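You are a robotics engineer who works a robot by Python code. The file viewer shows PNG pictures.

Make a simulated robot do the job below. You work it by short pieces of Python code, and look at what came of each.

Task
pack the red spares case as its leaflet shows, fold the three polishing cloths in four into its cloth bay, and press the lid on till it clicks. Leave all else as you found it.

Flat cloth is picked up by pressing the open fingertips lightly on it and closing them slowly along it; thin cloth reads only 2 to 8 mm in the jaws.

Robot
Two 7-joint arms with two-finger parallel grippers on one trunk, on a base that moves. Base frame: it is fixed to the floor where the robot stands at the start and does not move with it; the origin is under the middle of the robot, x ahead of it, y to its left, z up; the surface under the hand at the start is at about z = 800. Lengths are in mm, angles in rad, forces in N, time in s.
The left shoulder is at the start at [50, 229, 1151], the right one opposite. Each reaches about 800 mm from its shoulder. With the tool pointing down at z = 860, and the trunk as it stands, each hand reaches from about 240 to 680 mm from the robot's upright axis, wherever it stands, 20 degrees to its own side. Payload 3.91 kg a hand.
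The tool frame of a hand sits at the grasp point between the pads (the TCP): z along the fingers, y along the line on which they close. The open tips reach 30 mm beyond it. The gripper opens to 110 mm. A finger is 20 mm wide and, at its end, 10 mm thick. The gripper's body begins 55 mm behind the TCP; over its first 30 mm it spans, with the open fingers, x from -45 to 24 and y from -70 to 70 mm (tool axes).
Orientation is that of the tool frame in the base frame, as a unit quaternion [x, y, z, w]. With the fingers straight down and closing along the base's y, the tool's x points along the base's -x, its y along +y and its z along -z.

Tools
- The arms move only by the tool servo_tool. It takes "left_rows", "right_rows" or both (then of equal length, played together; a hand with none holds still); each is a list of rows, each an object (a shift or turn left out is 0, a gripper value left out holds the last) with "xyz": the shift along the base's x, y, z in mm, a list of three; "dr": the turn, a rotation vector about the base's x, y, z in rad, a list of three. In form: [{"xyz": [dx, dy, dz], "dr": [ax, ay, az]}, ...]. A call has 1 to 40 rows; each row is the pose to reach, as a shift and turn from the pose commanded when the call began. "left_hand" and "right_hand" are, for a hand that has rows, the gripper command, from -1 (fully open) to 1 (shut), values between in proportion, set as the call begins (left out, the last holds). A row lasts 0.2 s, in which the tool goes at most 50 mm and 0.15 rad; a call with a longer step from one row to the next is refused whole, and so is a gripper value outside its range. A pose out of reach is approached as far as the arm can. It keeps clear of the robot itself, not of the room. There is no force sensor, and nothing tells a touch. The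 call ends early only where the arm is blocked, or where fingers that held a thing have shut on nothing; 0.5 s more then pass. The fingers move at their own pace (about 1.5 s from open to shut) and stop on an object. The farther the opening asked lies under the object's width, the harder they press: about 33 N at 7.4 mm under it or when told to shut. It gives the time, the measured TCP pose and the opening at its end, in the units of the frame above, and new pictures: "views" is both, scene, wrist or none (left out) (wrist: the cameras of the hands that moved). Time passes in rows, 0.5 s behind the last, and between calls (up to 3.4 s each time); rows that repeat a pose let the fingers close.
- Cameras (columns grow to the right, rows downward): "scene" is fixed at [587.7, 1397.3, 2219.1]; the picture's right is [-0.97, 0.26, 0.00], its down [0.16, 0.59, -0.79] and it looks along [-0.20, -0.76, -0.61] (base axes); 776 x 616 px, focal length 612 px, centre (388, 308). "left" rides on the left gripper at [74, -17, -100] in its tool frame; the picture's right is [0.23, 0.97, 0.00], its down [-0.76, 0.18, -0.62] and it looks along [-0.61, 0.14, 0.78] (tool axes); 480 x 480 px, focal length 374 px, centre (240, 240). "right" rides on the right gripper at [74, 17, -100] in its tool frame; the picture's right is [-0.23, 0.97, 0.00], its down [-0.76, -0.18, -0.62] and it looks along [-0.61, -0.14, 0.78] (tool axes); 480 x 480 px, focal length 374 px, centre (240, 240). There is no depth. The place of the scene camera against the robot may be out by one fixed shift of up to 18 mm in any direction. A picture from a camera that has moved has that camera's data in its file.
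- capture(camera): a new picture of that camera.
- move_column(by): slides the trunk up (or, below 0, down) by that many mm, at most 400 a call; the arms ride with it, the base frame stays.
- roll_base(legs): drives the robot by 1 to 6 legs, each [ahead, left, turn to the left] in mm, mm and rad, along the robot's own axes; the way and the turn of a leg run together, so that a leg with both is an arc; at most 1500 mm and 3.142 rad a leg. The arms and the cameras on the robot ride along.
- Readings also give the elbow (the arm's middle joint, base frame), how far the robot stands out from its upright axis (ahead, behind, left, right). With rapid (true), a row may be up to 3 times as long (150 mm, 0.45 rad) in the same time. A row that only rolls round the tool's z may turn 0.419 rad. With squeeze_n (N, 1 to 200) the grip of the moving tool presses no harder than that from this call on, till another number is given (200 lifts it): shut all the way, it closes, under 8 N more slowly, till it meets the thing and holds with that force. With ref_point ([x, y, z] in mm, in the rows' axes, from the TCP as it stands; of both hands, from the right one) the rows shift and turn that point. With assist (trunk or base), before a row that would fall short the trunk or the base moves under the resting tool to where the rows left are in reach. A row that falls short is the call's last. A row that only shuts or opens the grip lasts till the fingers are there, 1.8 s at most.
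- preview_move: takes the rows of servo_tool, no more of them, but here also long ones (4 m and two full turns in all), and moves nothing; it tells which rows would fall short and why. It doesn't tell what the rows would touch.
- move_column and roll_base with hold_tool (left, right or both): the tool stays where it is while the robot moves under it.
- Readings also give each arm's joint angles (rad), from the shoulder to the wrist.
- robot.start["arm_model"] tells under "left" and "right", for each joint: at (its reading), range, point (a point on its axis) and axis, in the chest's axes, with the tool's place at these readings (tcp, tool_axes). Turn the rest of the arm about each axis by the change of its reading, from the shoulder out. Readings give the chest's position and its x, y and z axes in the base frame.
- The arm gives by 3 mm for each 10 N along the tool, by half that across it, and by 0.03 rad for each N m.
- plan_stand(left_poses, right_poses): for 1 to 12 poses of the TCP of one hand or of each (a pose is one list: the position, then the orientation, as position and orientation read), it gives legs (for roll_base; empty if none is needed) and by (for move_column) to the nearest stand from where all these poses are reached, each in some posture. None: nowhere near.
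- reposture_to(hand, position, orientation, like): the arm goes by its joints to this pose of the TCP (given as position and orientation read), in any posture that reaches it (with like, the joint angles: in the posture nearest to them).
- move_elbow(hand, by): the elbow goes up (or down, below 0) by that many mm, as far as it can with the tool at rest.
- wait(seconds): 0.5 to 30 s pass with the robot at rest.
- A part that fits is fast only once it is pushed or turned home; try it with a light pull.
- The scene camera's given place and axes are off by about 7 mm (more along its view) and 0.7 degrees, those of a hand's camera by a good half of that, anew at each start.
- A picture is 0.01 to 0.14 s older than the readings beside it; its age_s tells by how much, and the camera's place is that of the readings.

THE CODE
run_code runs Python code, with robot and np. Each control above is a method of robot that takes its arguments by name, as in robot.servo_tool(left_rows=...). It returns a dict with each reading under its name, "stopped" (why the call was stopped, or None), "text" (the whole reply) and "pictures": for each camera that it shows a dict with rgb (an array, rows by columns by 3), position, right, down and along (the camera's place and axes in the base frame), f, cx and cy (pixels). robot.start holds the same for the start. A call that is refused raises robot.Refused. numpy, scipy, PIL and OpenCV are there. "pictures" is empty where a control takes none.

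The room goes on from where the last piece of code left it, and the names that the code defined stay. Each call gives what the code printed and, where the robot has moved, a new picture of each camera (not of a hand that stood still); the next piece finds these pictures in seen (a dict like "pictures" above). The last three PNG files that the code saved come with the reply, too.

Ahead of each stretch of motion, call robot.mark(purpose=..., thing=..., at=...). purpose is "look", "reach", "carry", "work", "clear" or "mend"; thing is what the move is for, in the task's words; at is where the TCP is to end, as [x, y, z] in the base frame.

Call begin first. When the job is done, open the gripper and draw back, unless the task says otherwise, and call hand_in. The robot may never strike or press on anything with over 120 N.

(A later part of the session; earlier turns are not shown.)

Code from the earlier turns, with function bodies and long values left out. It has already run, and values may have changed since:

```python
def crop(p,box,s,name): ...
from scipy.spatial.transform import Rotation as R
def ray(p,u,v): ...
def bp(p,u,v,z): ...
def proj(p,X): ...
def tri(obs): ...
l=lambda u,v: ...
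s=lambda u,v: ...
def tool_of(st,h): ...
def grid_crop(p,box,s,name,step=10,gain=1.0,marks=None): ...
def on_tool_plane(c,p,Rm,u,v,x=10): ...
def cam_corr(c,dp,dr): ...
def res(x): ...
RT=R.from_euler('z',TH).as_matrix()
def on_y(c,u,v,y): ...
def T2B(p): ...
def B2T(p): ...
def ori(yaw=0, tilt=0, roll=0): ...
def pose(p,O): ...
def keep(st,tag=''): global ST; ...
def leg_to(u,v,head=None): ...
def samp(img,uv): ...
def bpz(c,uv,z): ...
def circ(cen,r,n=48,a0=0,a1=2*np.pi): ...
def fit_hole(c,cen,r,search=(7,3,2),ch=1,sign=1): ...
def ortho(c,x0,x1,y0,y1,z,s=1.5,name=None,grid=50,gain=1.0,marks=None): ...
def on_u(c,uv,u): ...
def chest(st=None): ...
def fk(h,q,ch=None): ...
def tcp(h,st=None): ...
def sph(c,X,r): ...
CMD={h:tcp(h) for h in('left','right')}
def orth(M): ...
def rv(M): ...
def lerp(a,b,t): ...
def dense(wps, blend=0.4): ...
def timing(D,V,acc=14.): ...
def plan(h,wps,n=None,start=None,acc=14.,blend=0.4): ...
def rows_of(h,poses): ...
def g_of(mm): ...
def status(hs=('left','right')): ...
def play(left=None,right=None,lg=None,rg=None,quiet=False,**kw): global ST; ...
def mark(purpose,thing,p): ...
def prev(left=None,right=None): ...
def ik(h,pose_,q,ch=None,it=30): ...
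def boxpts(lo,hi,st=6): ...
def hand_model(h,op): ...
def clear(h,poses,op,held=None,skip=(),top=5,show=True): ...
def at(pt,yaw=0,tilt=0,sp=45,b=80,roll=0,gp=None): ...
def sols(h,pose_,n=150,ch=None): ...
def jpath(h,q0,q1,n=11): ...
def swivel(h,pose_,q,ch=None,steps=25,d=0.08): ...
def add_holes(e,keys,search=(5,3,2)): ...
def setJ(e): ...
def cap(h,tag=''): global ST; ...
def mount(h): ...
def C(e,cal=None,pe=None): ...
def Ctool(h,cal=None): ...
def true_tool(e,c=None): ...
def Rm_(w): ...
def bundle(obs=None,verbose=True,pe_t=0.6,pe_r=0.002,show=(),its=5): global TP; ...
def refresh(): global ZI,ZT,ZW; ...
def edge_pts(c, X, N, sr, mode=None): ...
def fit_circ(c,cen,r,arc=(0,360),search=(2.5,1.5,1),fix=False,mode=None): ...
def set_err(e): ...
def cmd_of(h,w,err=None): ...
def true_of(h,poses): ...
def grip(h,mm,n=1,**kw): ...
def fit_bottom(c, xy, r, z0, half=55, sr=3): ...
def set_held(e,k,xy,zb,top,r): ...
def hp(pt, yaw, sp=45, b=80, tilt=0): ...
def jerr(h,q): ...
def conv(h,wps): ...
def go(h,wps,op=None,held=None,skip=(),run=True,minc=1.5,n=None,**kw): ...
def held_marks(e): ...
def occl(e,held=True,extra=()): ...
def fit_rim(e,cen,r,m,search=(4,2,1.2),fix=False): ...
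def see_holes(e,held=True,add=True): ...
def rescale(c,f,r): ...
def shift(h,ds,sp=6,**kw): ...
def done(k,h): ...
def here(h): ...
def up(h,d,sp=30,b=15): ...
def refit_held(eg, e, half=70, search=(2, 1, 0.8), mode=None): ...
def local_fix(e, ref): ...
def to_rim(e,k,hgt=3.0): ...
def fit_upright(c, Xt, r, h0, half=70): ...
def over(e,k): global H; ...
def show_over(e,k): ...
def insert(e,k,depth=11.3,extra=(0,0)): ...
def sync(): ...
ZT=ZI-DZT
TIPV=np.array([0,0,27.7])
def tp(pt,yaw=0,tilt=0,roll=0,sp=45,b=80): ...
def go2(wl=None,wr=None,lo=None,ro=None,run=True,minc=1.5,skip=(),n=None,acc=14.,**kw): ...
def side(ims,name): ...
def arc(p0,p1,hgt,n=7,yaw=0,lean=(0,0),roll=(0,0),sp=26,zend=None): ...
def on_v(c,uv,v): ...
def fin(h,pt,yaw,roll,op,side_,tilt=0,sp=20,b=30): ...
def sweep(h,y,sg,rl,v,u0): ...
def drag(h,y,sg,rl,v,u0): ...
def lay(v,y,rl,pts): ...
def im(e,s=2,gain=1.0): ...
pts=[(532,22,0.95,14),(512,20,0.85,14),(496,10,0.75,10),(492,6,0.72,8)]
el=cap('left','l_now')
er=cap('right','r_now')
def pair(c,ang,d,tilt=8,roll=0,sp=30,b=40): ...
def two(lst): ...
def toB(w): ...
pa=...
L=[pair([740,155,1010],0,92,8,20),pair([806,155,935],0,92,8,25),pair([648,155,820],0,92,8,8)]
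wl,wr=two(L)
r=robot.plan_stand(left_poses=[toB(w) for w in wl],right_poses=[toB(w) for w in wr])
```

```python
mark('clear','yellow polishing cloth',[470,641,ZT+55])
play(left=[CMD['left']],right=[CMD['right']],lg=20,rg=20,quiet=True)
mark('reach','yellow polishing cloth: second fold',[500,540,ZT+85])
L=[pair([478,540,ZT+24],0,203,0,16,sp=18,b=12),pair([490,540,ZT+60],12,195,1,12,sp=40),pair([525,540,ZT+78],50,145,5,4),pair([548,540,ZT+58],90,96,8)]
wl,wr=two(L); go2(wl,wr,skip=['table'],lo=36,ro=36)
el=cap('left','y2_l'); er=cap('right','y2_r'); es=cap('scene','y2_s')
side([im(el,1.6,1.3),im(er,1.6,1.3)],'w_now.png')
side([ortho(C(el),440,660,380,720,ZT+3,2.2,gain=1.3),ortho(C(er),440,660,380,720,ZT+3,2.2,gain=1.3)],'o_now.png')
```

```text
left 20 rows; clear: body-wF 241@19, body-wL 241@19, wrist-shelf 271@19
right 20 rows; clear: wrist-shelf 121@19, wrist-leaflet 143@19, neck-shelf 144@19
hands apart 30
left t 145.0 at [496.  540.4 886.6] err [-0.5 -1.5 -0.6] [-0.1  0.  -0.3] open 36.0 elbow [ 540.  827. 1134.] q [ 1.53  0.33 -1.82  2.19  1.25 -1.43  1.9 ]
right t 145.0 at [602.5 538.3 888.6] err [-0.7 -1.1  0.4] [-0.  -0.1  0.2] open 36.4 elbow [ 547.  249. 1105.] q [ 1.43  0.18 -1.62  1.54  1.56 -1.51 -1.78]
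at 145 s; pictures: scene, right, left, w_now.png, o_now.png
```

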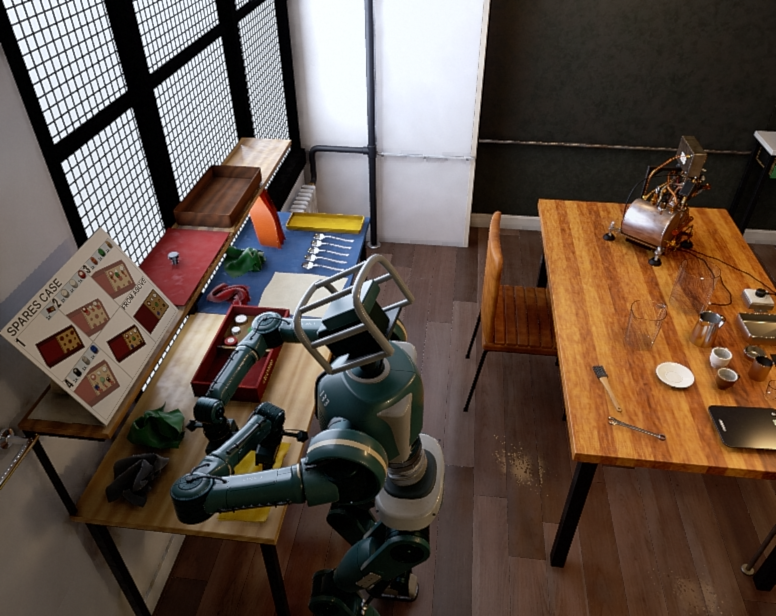

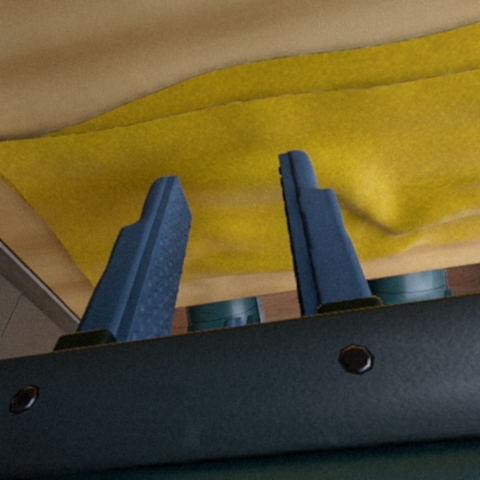

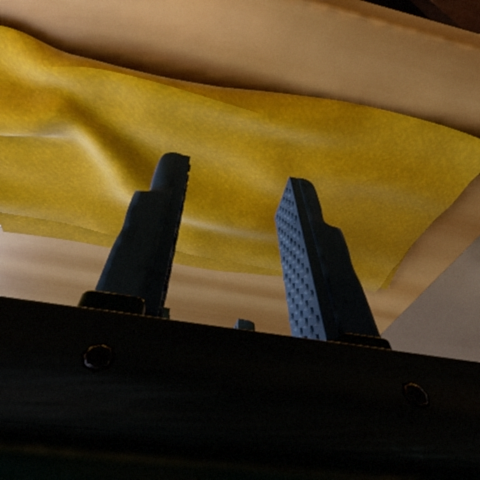

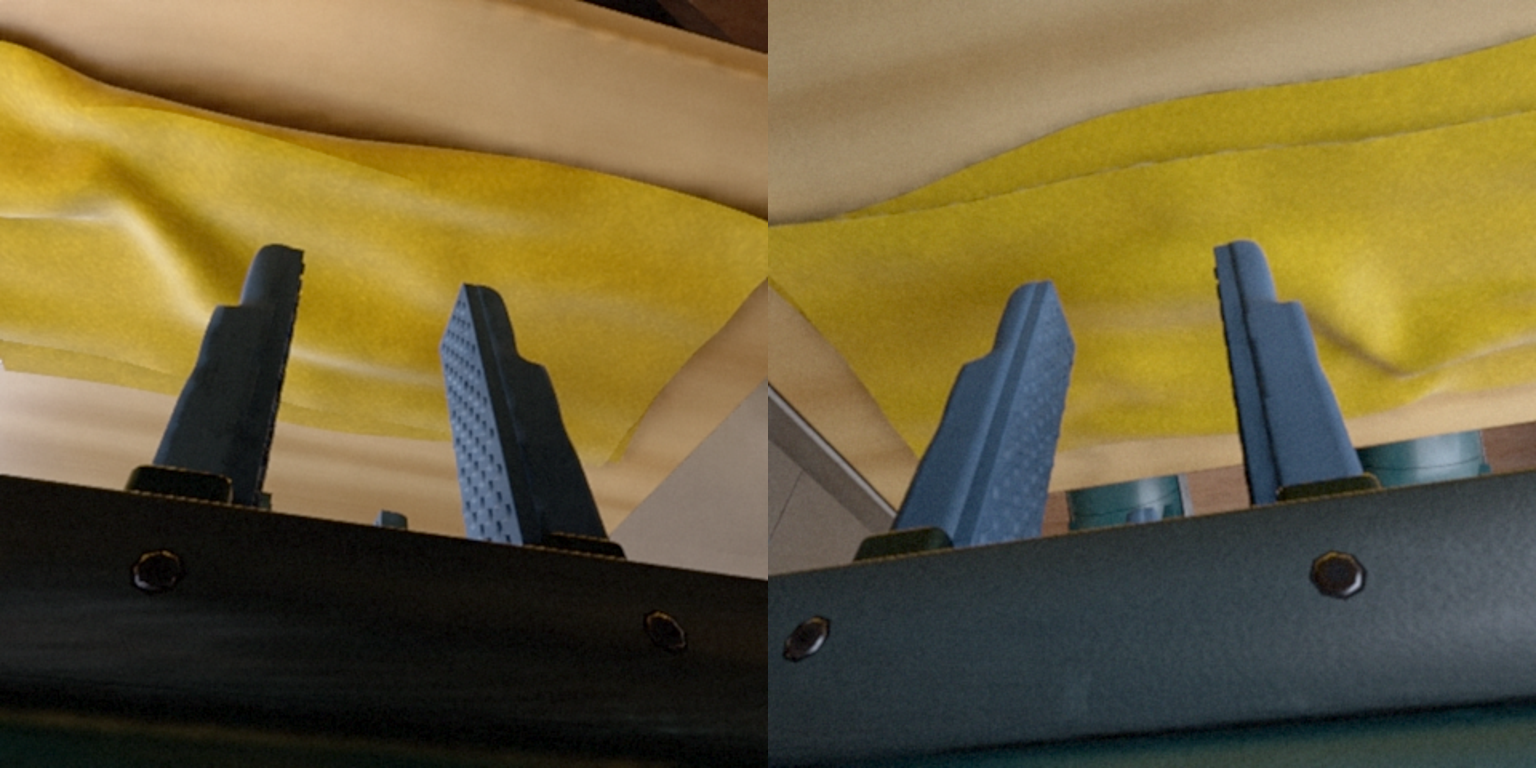

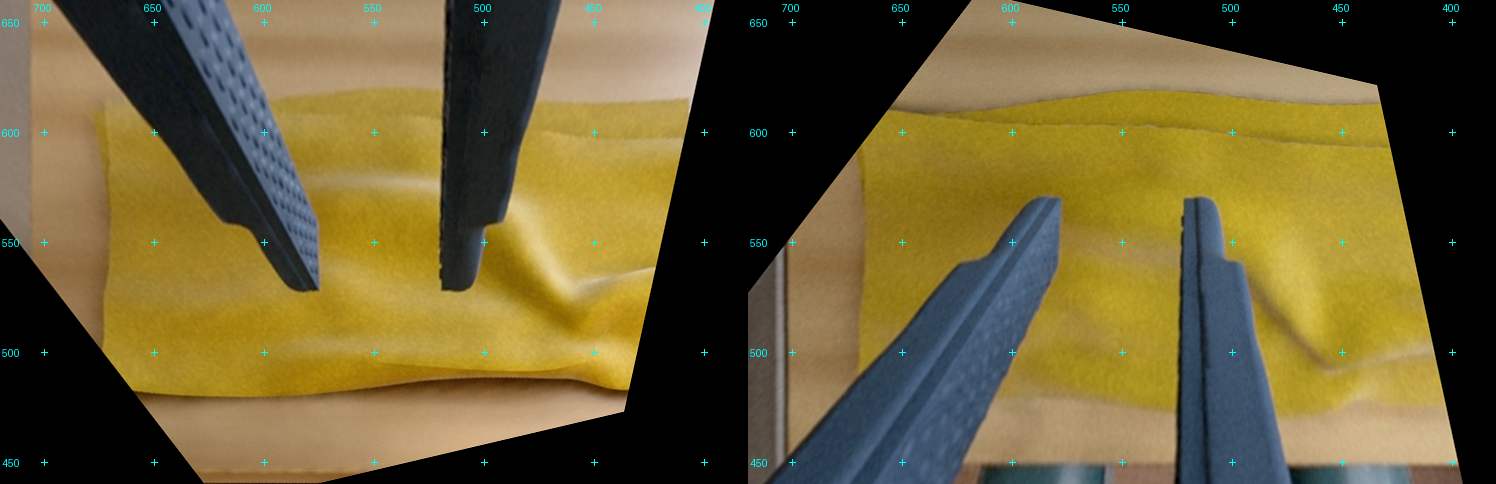

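```python
mark('reach','yellow polishing cloth: second fold',[498,538.5,ZT+31])
L=[pair([547,538.5,ZT+16],90,91,8,sp=25,b=8),pair([547,538.5,ZT+2.8],90,91,8,sp=7)]
wl,wr=two(L); go2(wl,wr,skip=['table'])
el=cap('left','y2_l'); er=cap('right','y2_r')
side([im(el,1.6,1.3),im(er,1.6,1.3)],'w_now.png')
```

```text
left 5 rows; clear: body-wF 227@4, body-wL 227@4, body-floor 251@4
right 5 rows; clear: wrist-shelf 125@0, wrist-leaflet 148@0, neck-shelf 150@0
hands apart 25
left t 146.3 at [497.5 539.2 834.2] err [-0.7 -1.4  2.3] [ 0.1 -0.2 -0.3] open 36.0 elbow [ 538.  821. 1102.] q [ 1.42  0.31 -1.91  2.12  1.1  -1.37  1.9 ]
right t 146.3 at [599.6 537.1 835.3] err [-0.3 -0.7  2.5] [ 0.  -0.2  0.1] open 36.4 elbow [ 542.  253. 1081.] q [ 1.35  0.17 -1.7   1.49  1.49 -1.42 -1.8 ]
at 146 s; pictures: scene, right, left, w_now.png
```

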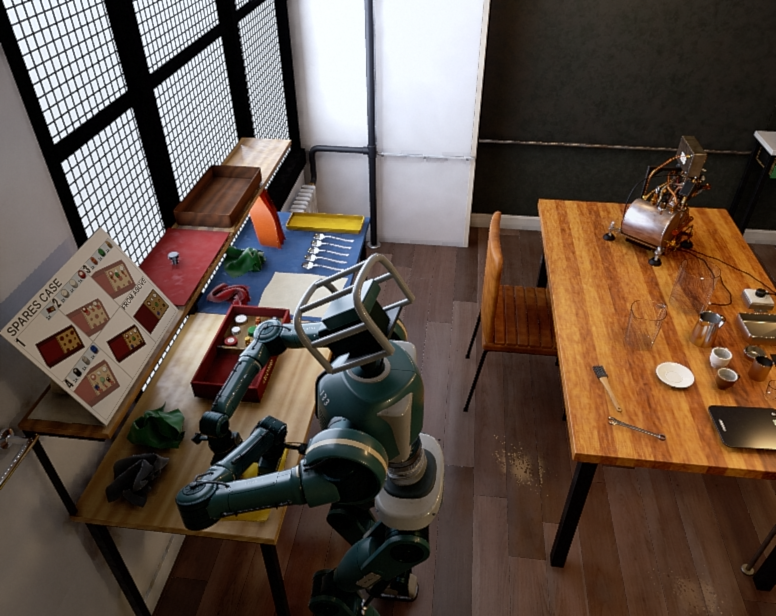

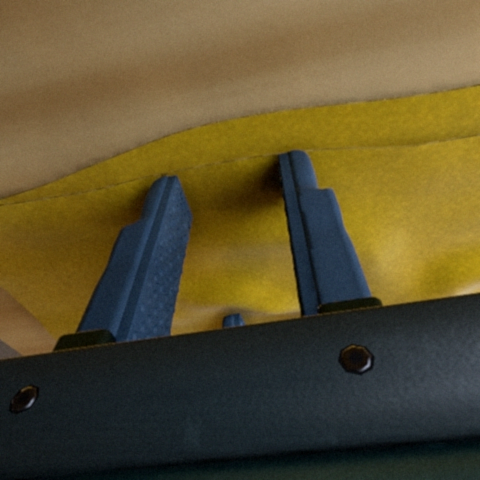

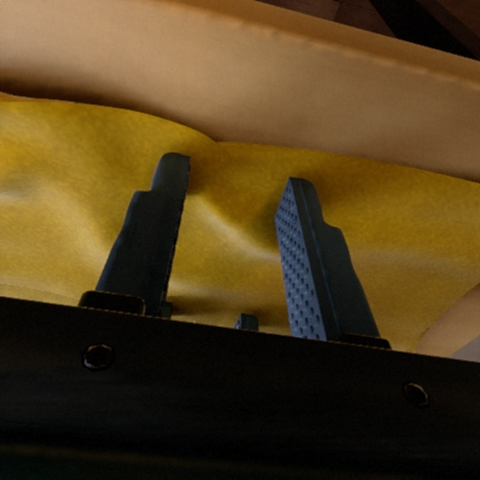

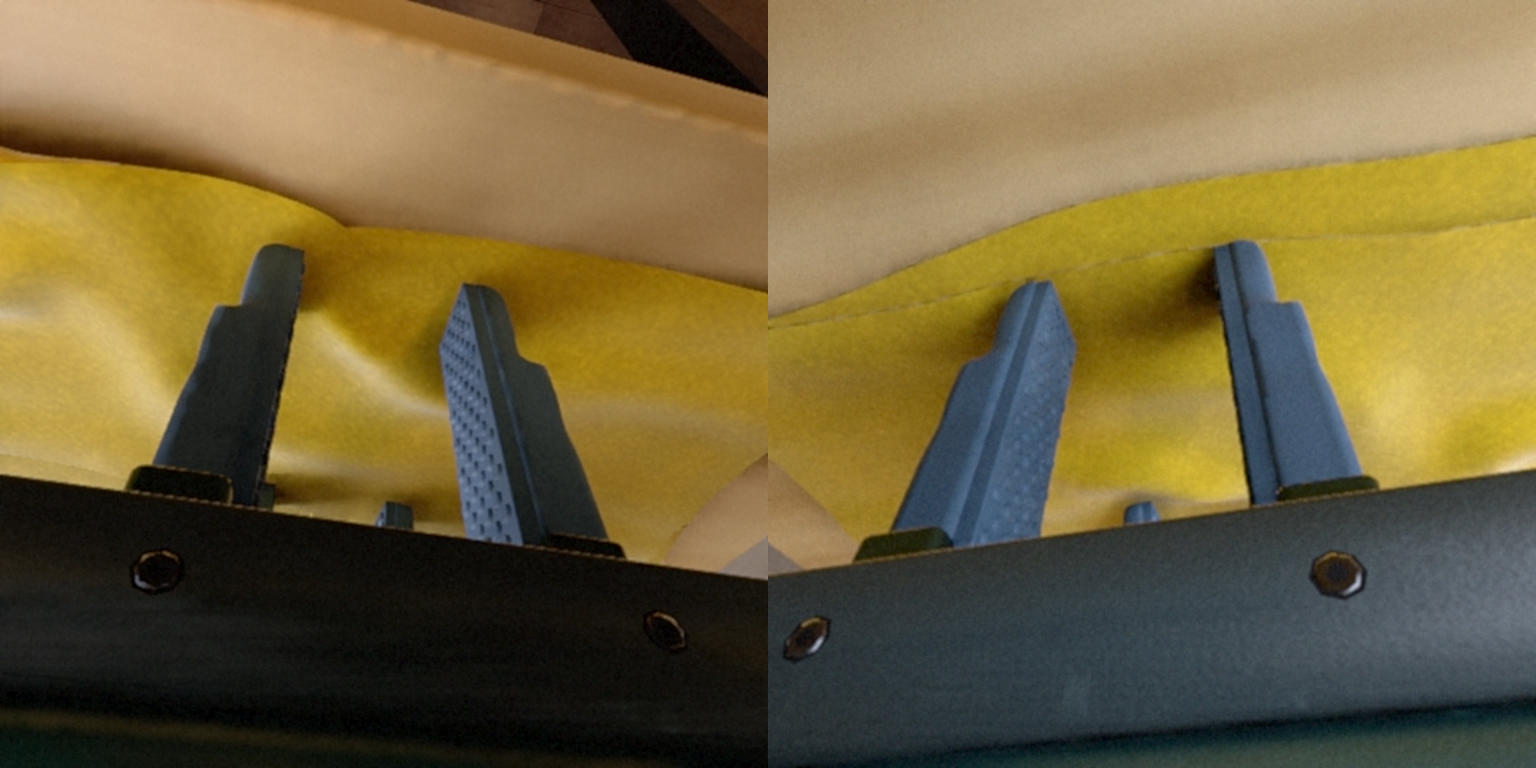

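```python
mark('work','yellow polishing cloth: second fold',[498,538.5,ZT+31])
play(left=[CMD['left']],right=[CMD['right']],lg=0,rg=0,squeeze_n=25)
el=cap('left','y2_l'); er=cap('right','y2_r')
side([im(el,1.6,1.3),im(er,1.6,1.3)],'w_now.png')
```

```text
left t 148.2 at [498.3 538.3 834.1] err [ 0.1 -2.2  2.2] [-0.1  0.  -0.2] open 1.8 elbow [ 538.  821. 1101.] q [ 1.42  0.31 -1.91  2.11  1.11 -1.37  1.9 ]
right t 148.2 at [599.5 536.6 835.3] err [-0.4 -1.1  2.5] [ 0.  -0.3  0. ] open 2.2 elbow [ 541.  253. 1080.] q [ 1.35  0.17 -1.7   1.5   1.48 -1.42 -1.8 ]
at 148 s; pictures: scene, right, left, w_now.png
```

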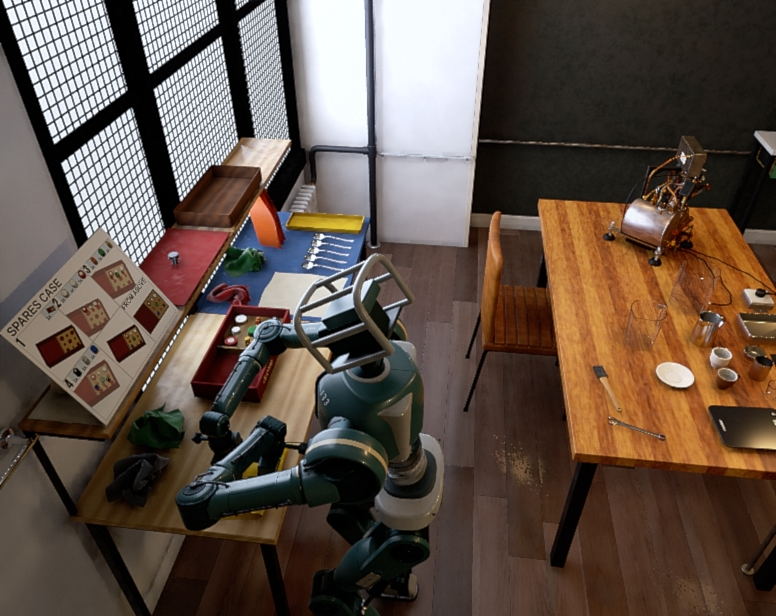

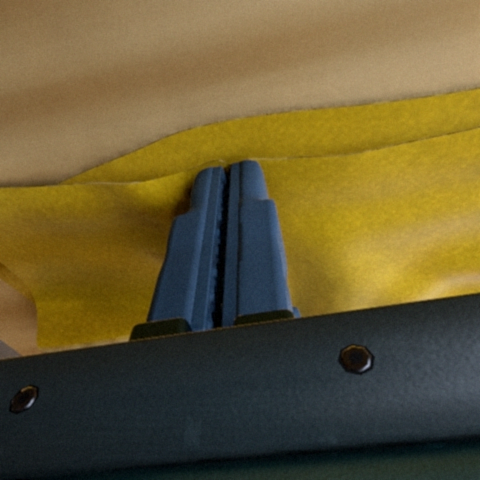

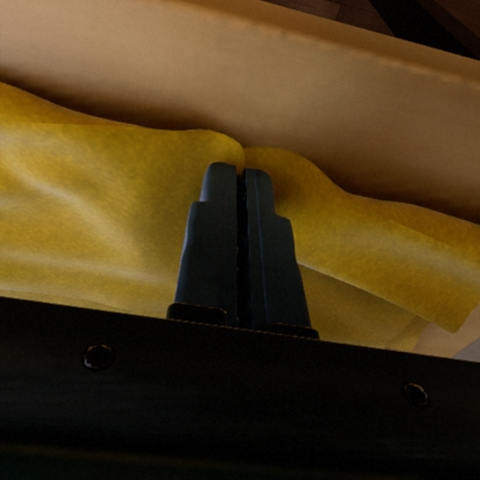

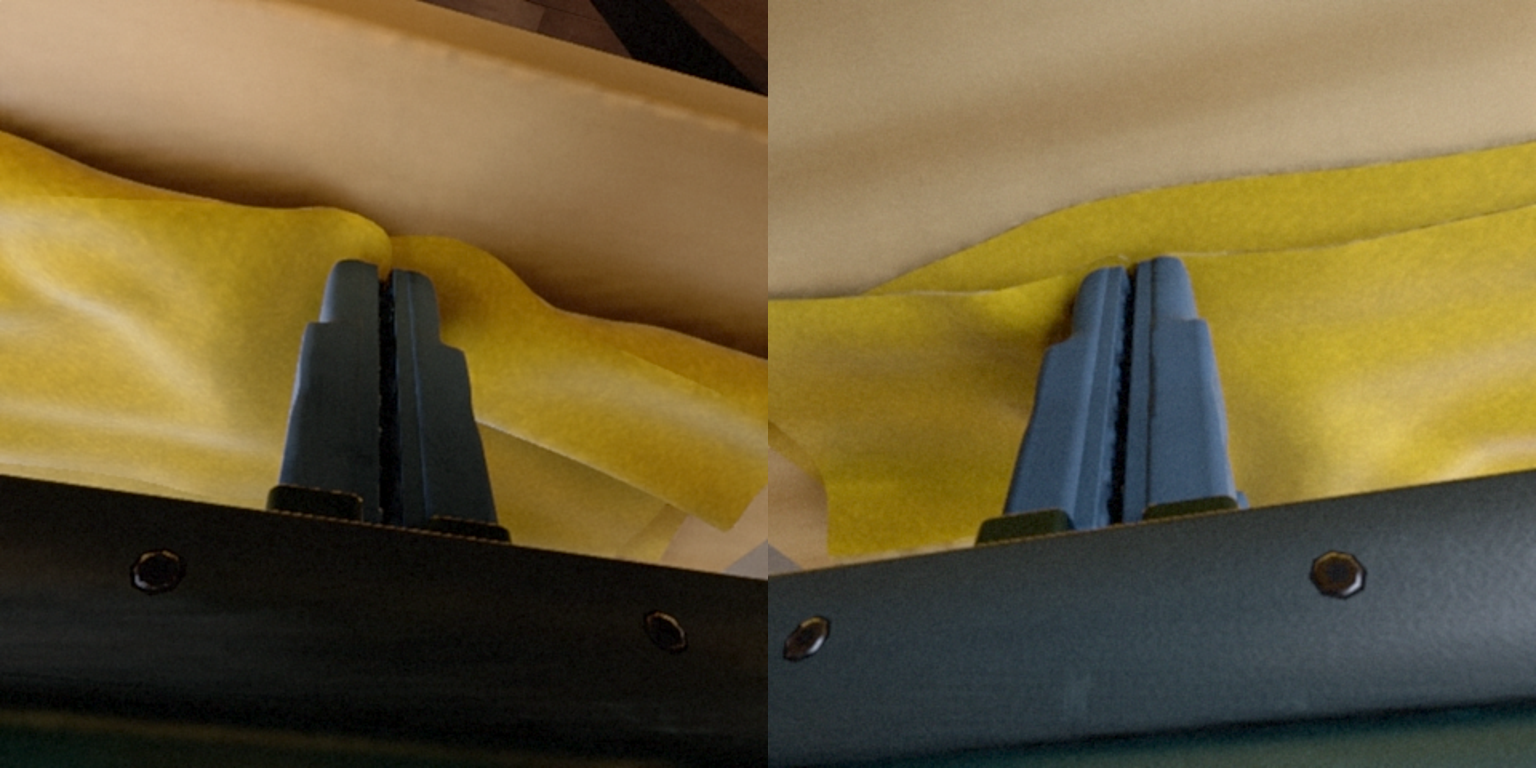

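```python
es=cap('scene','y2_s')
side([ortho(C(el),440,660,380,720,ZT+3,2.2,gain=1.3),ortho(C(er),440,660,380,720,ZT+3,2.2,gain=1.3)],'o_now.png')
side([grid_crop(el,(150,80,480,380),3,None,50,gain=1.5),grid_crop(er,(0,80,330,380),3,None,50,gain=1.5)],'w_now.png')
ortho(C(es),420,760,330,740,ZT+3,2.2,'os.png',gain=1.3)
```

```text
at 148 s; pictures: o_now.png, w_now.png, os.png
```

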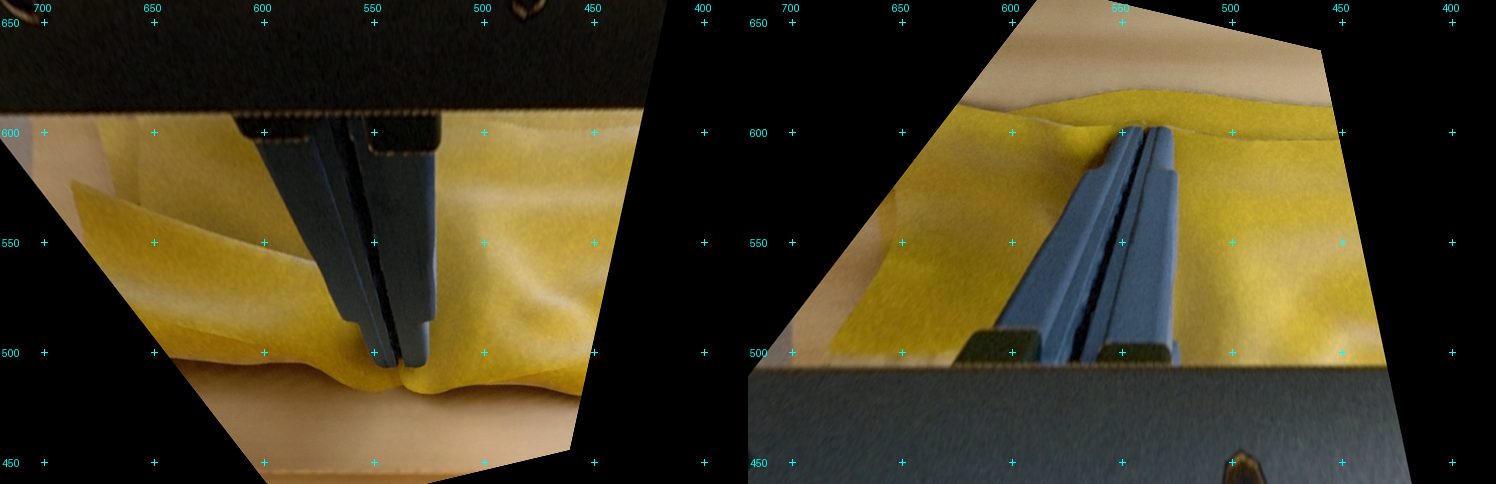

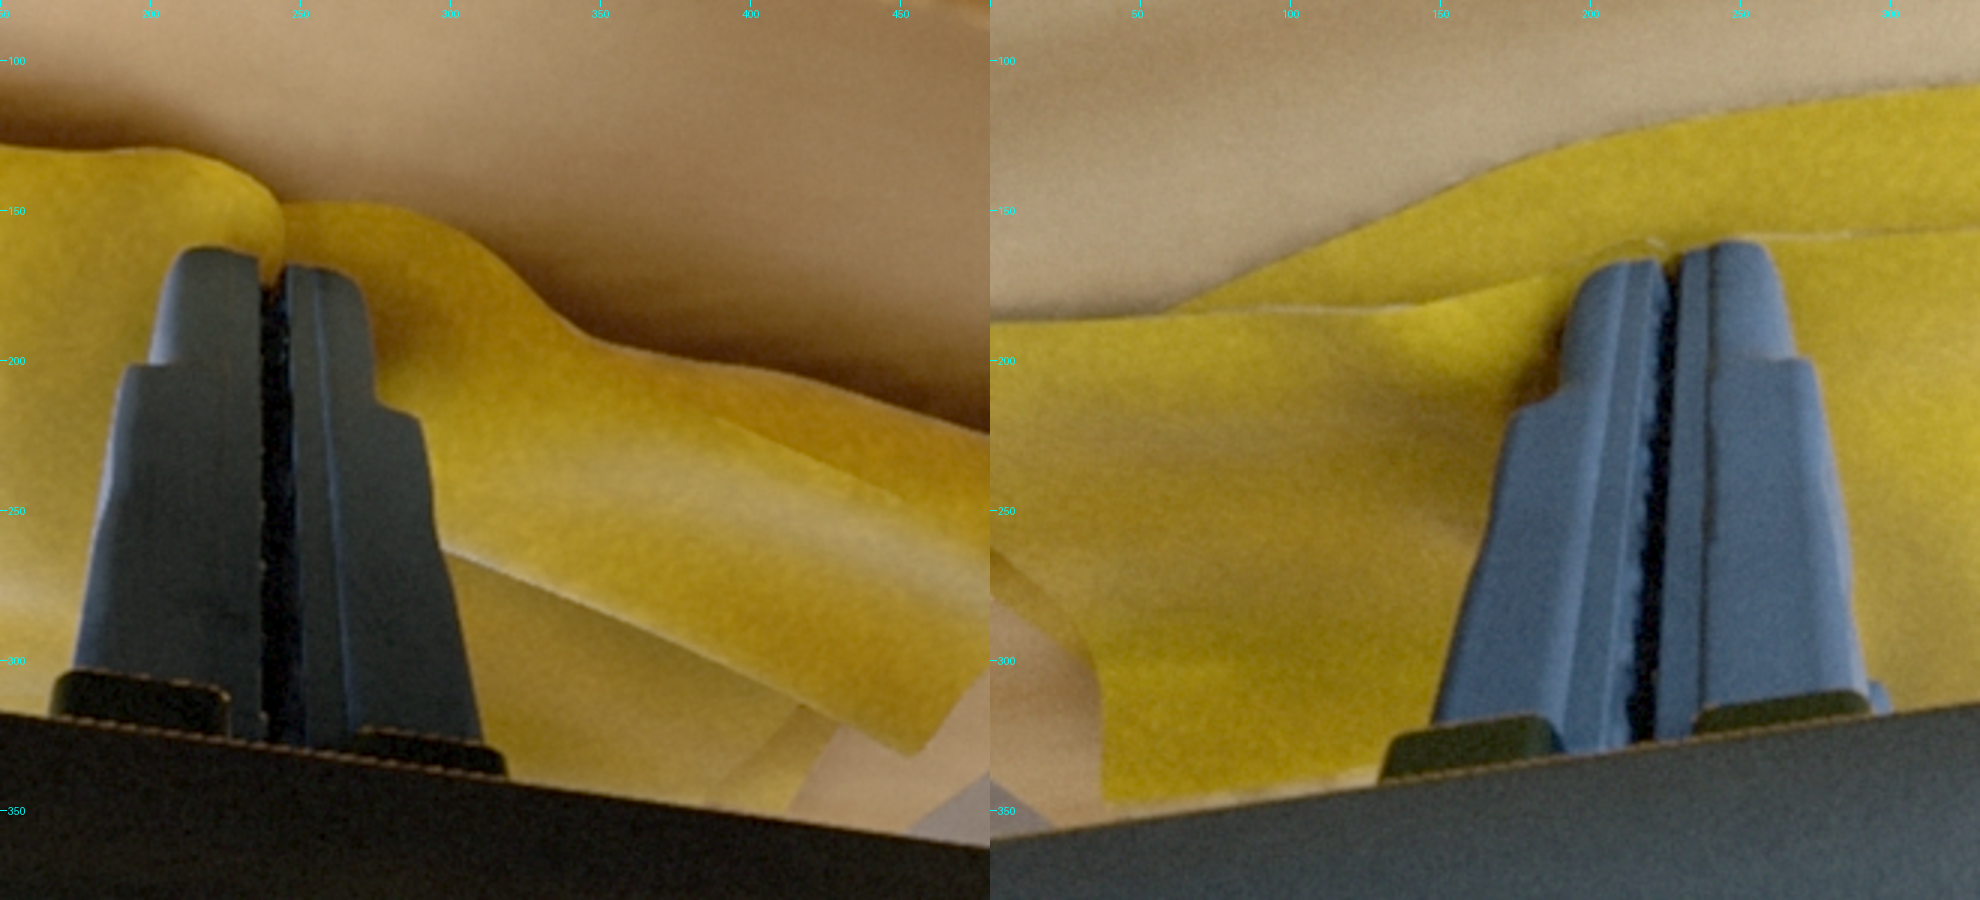

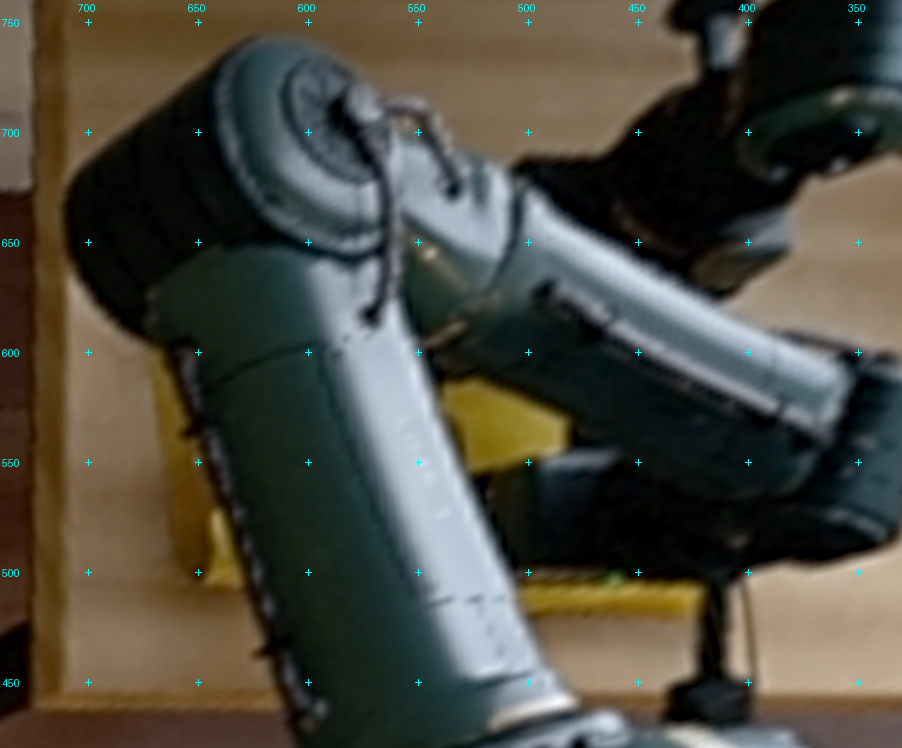

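```python
mark('mend','yellow polishing cloth: second fold',[611,538.5,ZT+31])
go('right',[up('right',[0,0,6],sp=8)],skip=['table'])
play(right=[CMD['right']],rg=38,quiet=True)
go('right',[tp([603.5,539.5,ZT+13],180,15,0,sp=16,b=4),tp([603.5,539.5,ZT+3.0],180,15,0,sp=6)],skip=['table'])
el=cap('left','y2_l'); er=cap('right','y2_r')
side([im(el,1.6,1.3),im(er,1.6,1.3)],'w_now.png')
side([ortho(C(el),440,660,380,720,ZT+3,2.2,gain=1.3),ortho(C(er),440,660,380,720,ZT+3,2.2,gain=1.3)],'o_now.png')
```

```text
1 rows; clear: wrist-shelf 148@0, wrist-leaflet 174@0, neck-shelf 177@0, cam-shelf 194@0, neck-leaflet 205@0
right t 148.9 at [598.9 536.7 838.2] err [-1.  -1.1 -0.6] [ 0.2 -0.3  0. ] open 1.8 elbow [ 541.  252. 1082.] q [ 1.35  0.18 -1.69  1.5   1.49 -1.42 -1.8 ]
5 rows; clear: wrist-shelf 122@2, wrist-leaflet 150@2, neck-shelf 157@2, neck-leaflet 186@2, cam-shelf 193@1
right t 151.3 at [613.9 537.6 834.7] err [-0.2 -1.   2.5] [-0.1 -0.1 -0.1] open 37.8 elbow [ 542.  268. 1074.] q [ 1.32  0.12 -1.66  1.31  1.6  -1.49 -1.95]
at 151 s; pictures: scene, right, w_now.png, o_now.png
```

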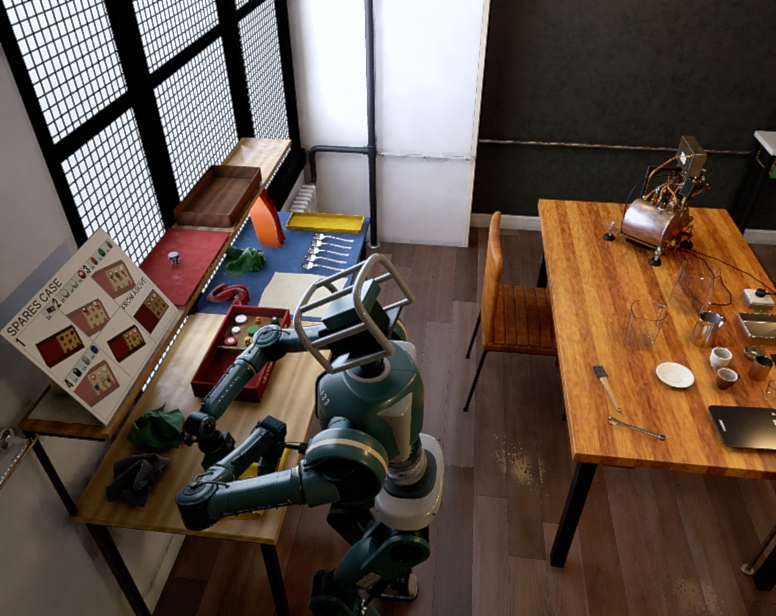

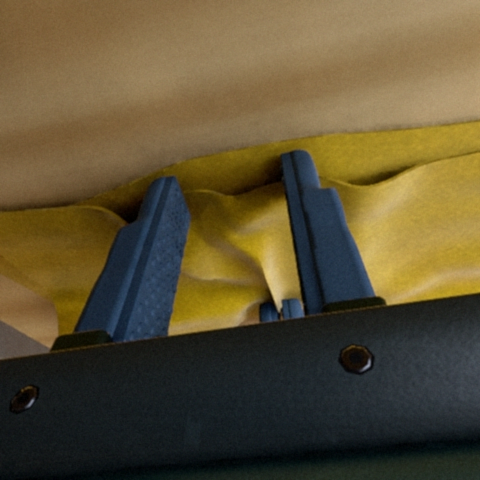

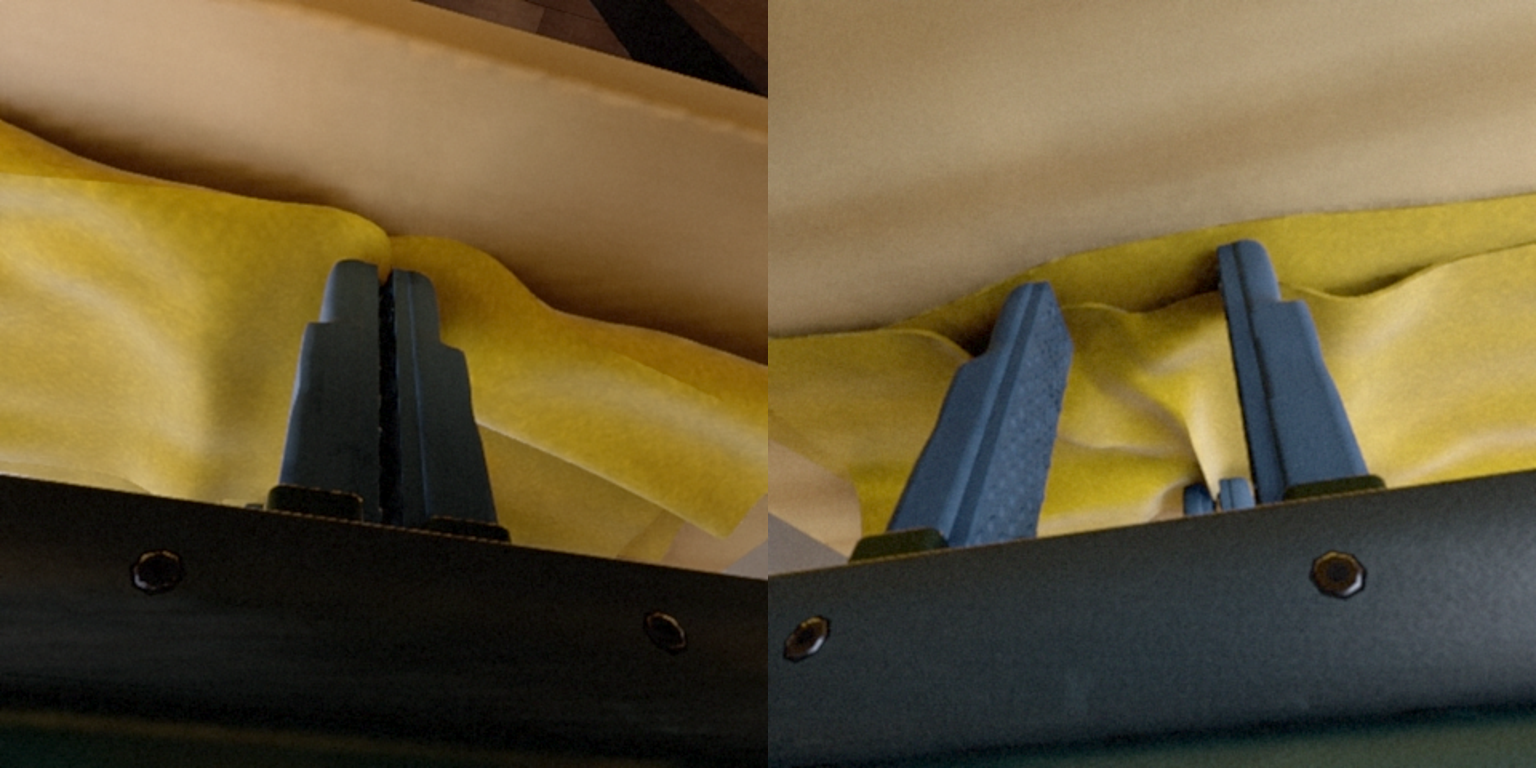

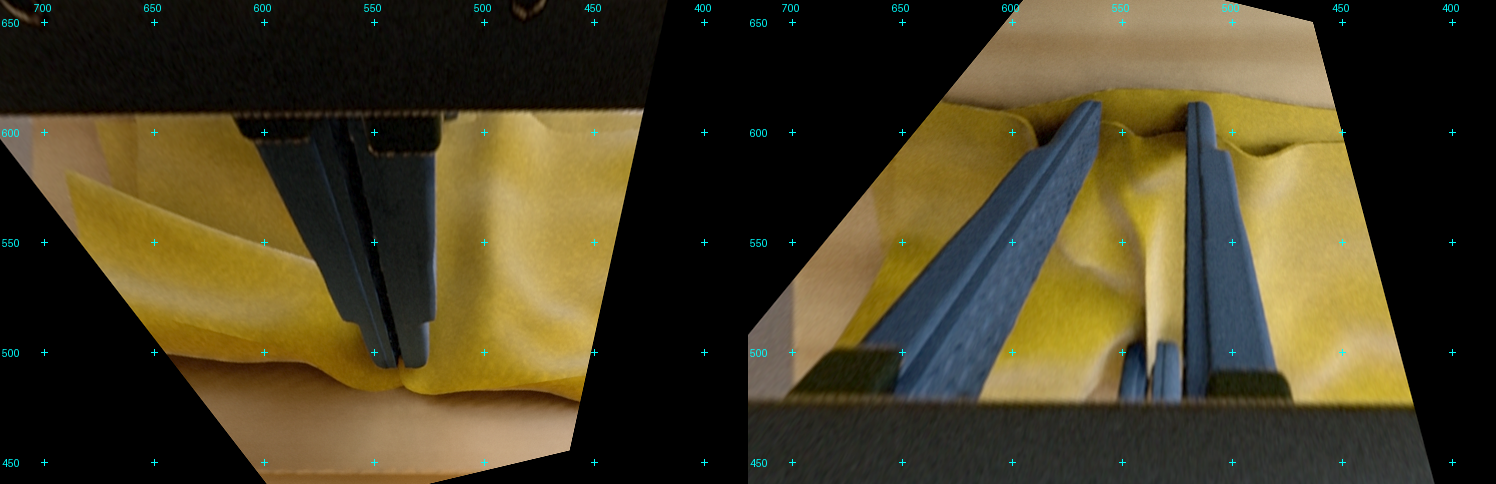

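```python
play(right=[CMD['right']],rg=0,squeeze_n=25)
el=cap('left','y2_l'); er=cap('right','y2_r')
side([im(el,1.6,1.3),im(er,1.6,1.3)],'w_now.png')
side([ortho(C(el),440,660,380,720,ZT+3,2.2,gain=1.3),ortho(C(er),440,660,380,720,ZT+3,2.2,gain=1.3)],'o_now.png')
```

```text
right t 153.0 at [614.1 538.5 835.2] err [-0. -0.  3.] [ 0.3 -0.1  0.2] open 2.9 elbow [ 541.  267. 1073.] q [ 1.32  0.13 -1.65  1.31  1.6  -1.49 -1.95]
at 153 s; pictures: scene, right, w_now.png, o_now.png
```

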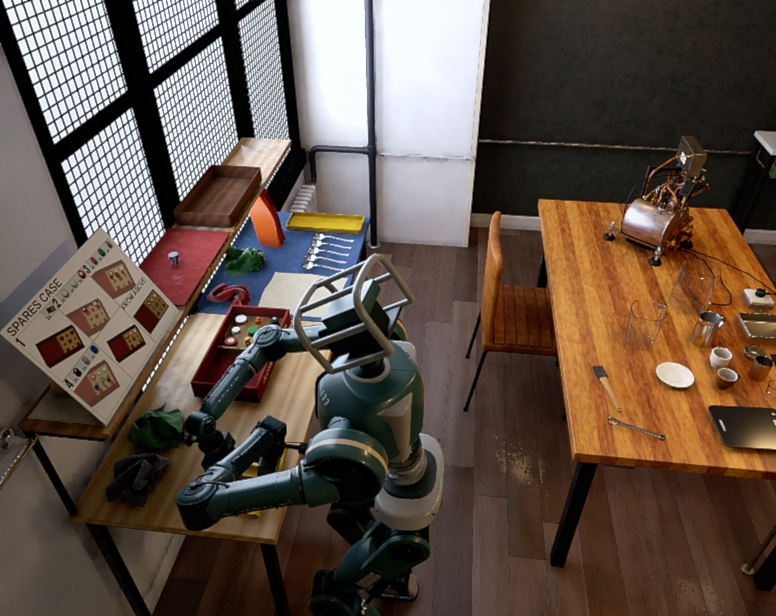

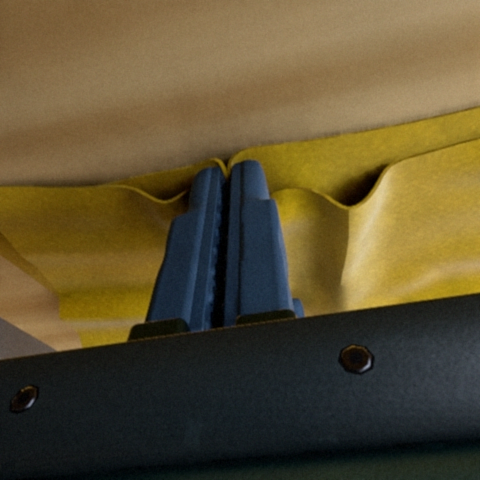

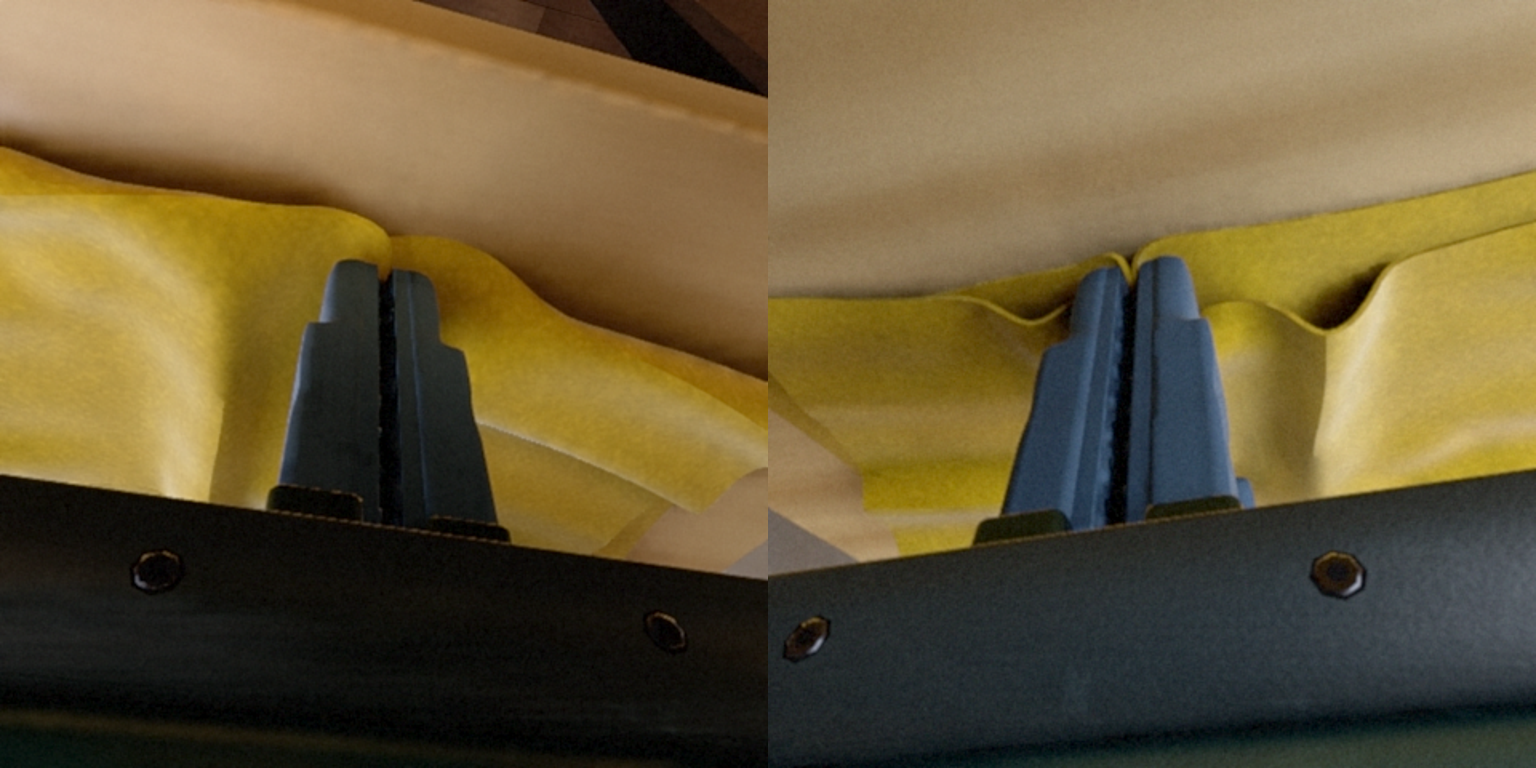

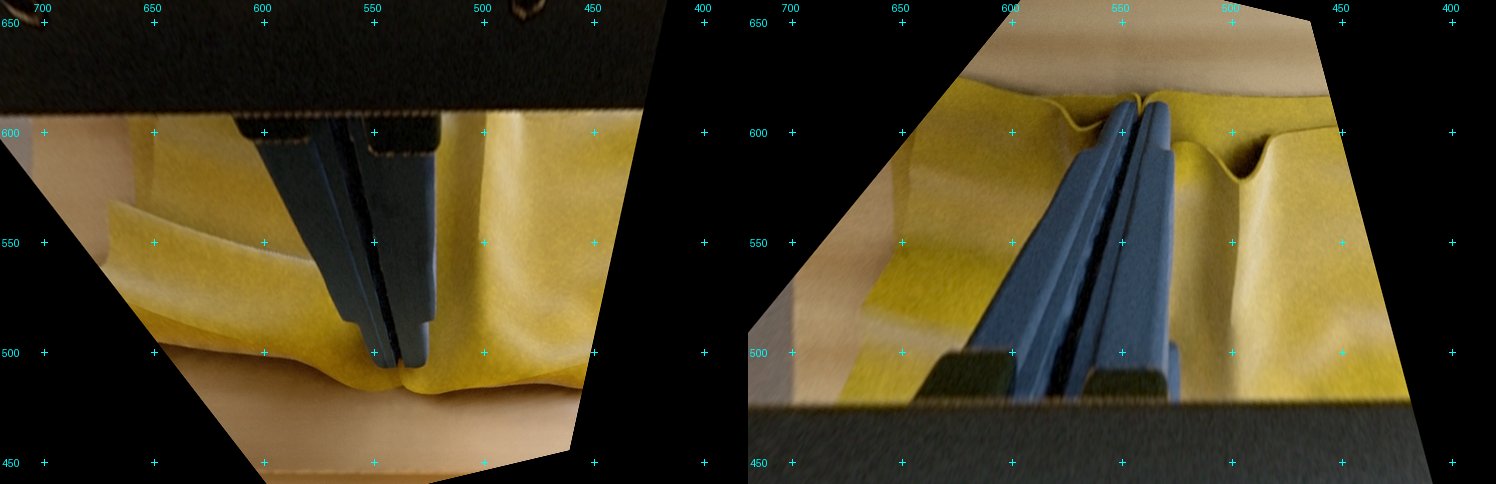

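```python
def tipof(w): return w[0]+w[1]@np.array(TIPV,float)
def set_rig():
    global RIG
    l,r=here('left'),here('right'); a,b=tipof(l),tipof(r); c=(a+b)/2; d=a-b; A=np.degrees(np.arctan2(-d[0],d[1]))
    Z=R.from_euler('z',-A,degrees=True).as_matrix()
    RIG=dict(l=(Z@(l[0]-c),Z@l[1]),r=(Z@(r[0]-c),Z@r[1]),c=c,A=A,d=np.linalg.norm(d)); print('rig',c.round(1),round(A,1),round(RIG['d'],1))
def rig(c,A=0,roll=0,sp=30,b=40,dd=0):
    M=R.from_euler('z',A,degrees=True).as_matrix()@R.from_euler('y',-roll,degrees=True).as_matrix(); c=np.array(c,float)
    return tuple((c+M@(RIG[k][0]+[0,s*dd/2,0]),M@RIG[k][1],sp,b) for k,s in(('l',1),('r',-1)))
set_rig(); c0=RIG['c']
L=[rig(c0+[0,0,25],RIG['A'],sp=14,b=10),rig(c0+[0,0,140],88,sp=30),rig([570,530,985],45,sp=36),rig([585,517,1005],0,8,sp=36)]
wl,wr=two(L); go2(wl,wr,skip=['table'],run=False)
mark('carry','yellow polishing cloth',L[-1][0][0])
go2(wl,wr,skip=['table'],acc=10.)
el=cap('left','y2_l'); er=cap('right','y2_r'); es=cap('scene','y2_s')
side([im(el,1.6,1.3),im(er,1.6,1.3)],'w_now.png')
grid_crop(es,(150,380,350,560),5,'s_now.png',20,gain=1.3)
```

```text
rig [552.5 539.  804.5] 90.6 102.0
left 21 rows; clear: body-shelf 138@20, body-leaflet 154@20, neck-shelf 169@20
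right 21 rows; clear: cam-shelf 72@7, wrist-shelf 75@4, wrist-leaflet 87@5
hands apart 38
every row is in reach
left 21 rows; clear: body-shelf 138@20, body-leaflet 154@20, neck-shelf 169@20
right 21 rows; clear: cam-shelf 72@7, wrist-shelf 75@5, wrist-leaflet 87@5
hands apart 38
left t 157.6 at [ 581.3  573.  1032.4] err [ 0.2 -1.1 -0.3] [-0.1  0.2  0.1] open 1.8 elbow [ 510.  896. 1189.] q [ 1.7   0.57 -1.49  2.05  1.62 -1.5  -0.1 ]
right t 157.6 at [ 583.5  457.1 1033.3] err [-0.2 -1.4  0.2] [-0.3  0.   0. ] open 2.9 elbow [ 499.  115. 1182.] q [ 1.68  0.65 -1.47  2.08  1.61 -1.39 -0.12]
at 158 s; pictures: scene, right, left, w_now.png, s_now.png
```

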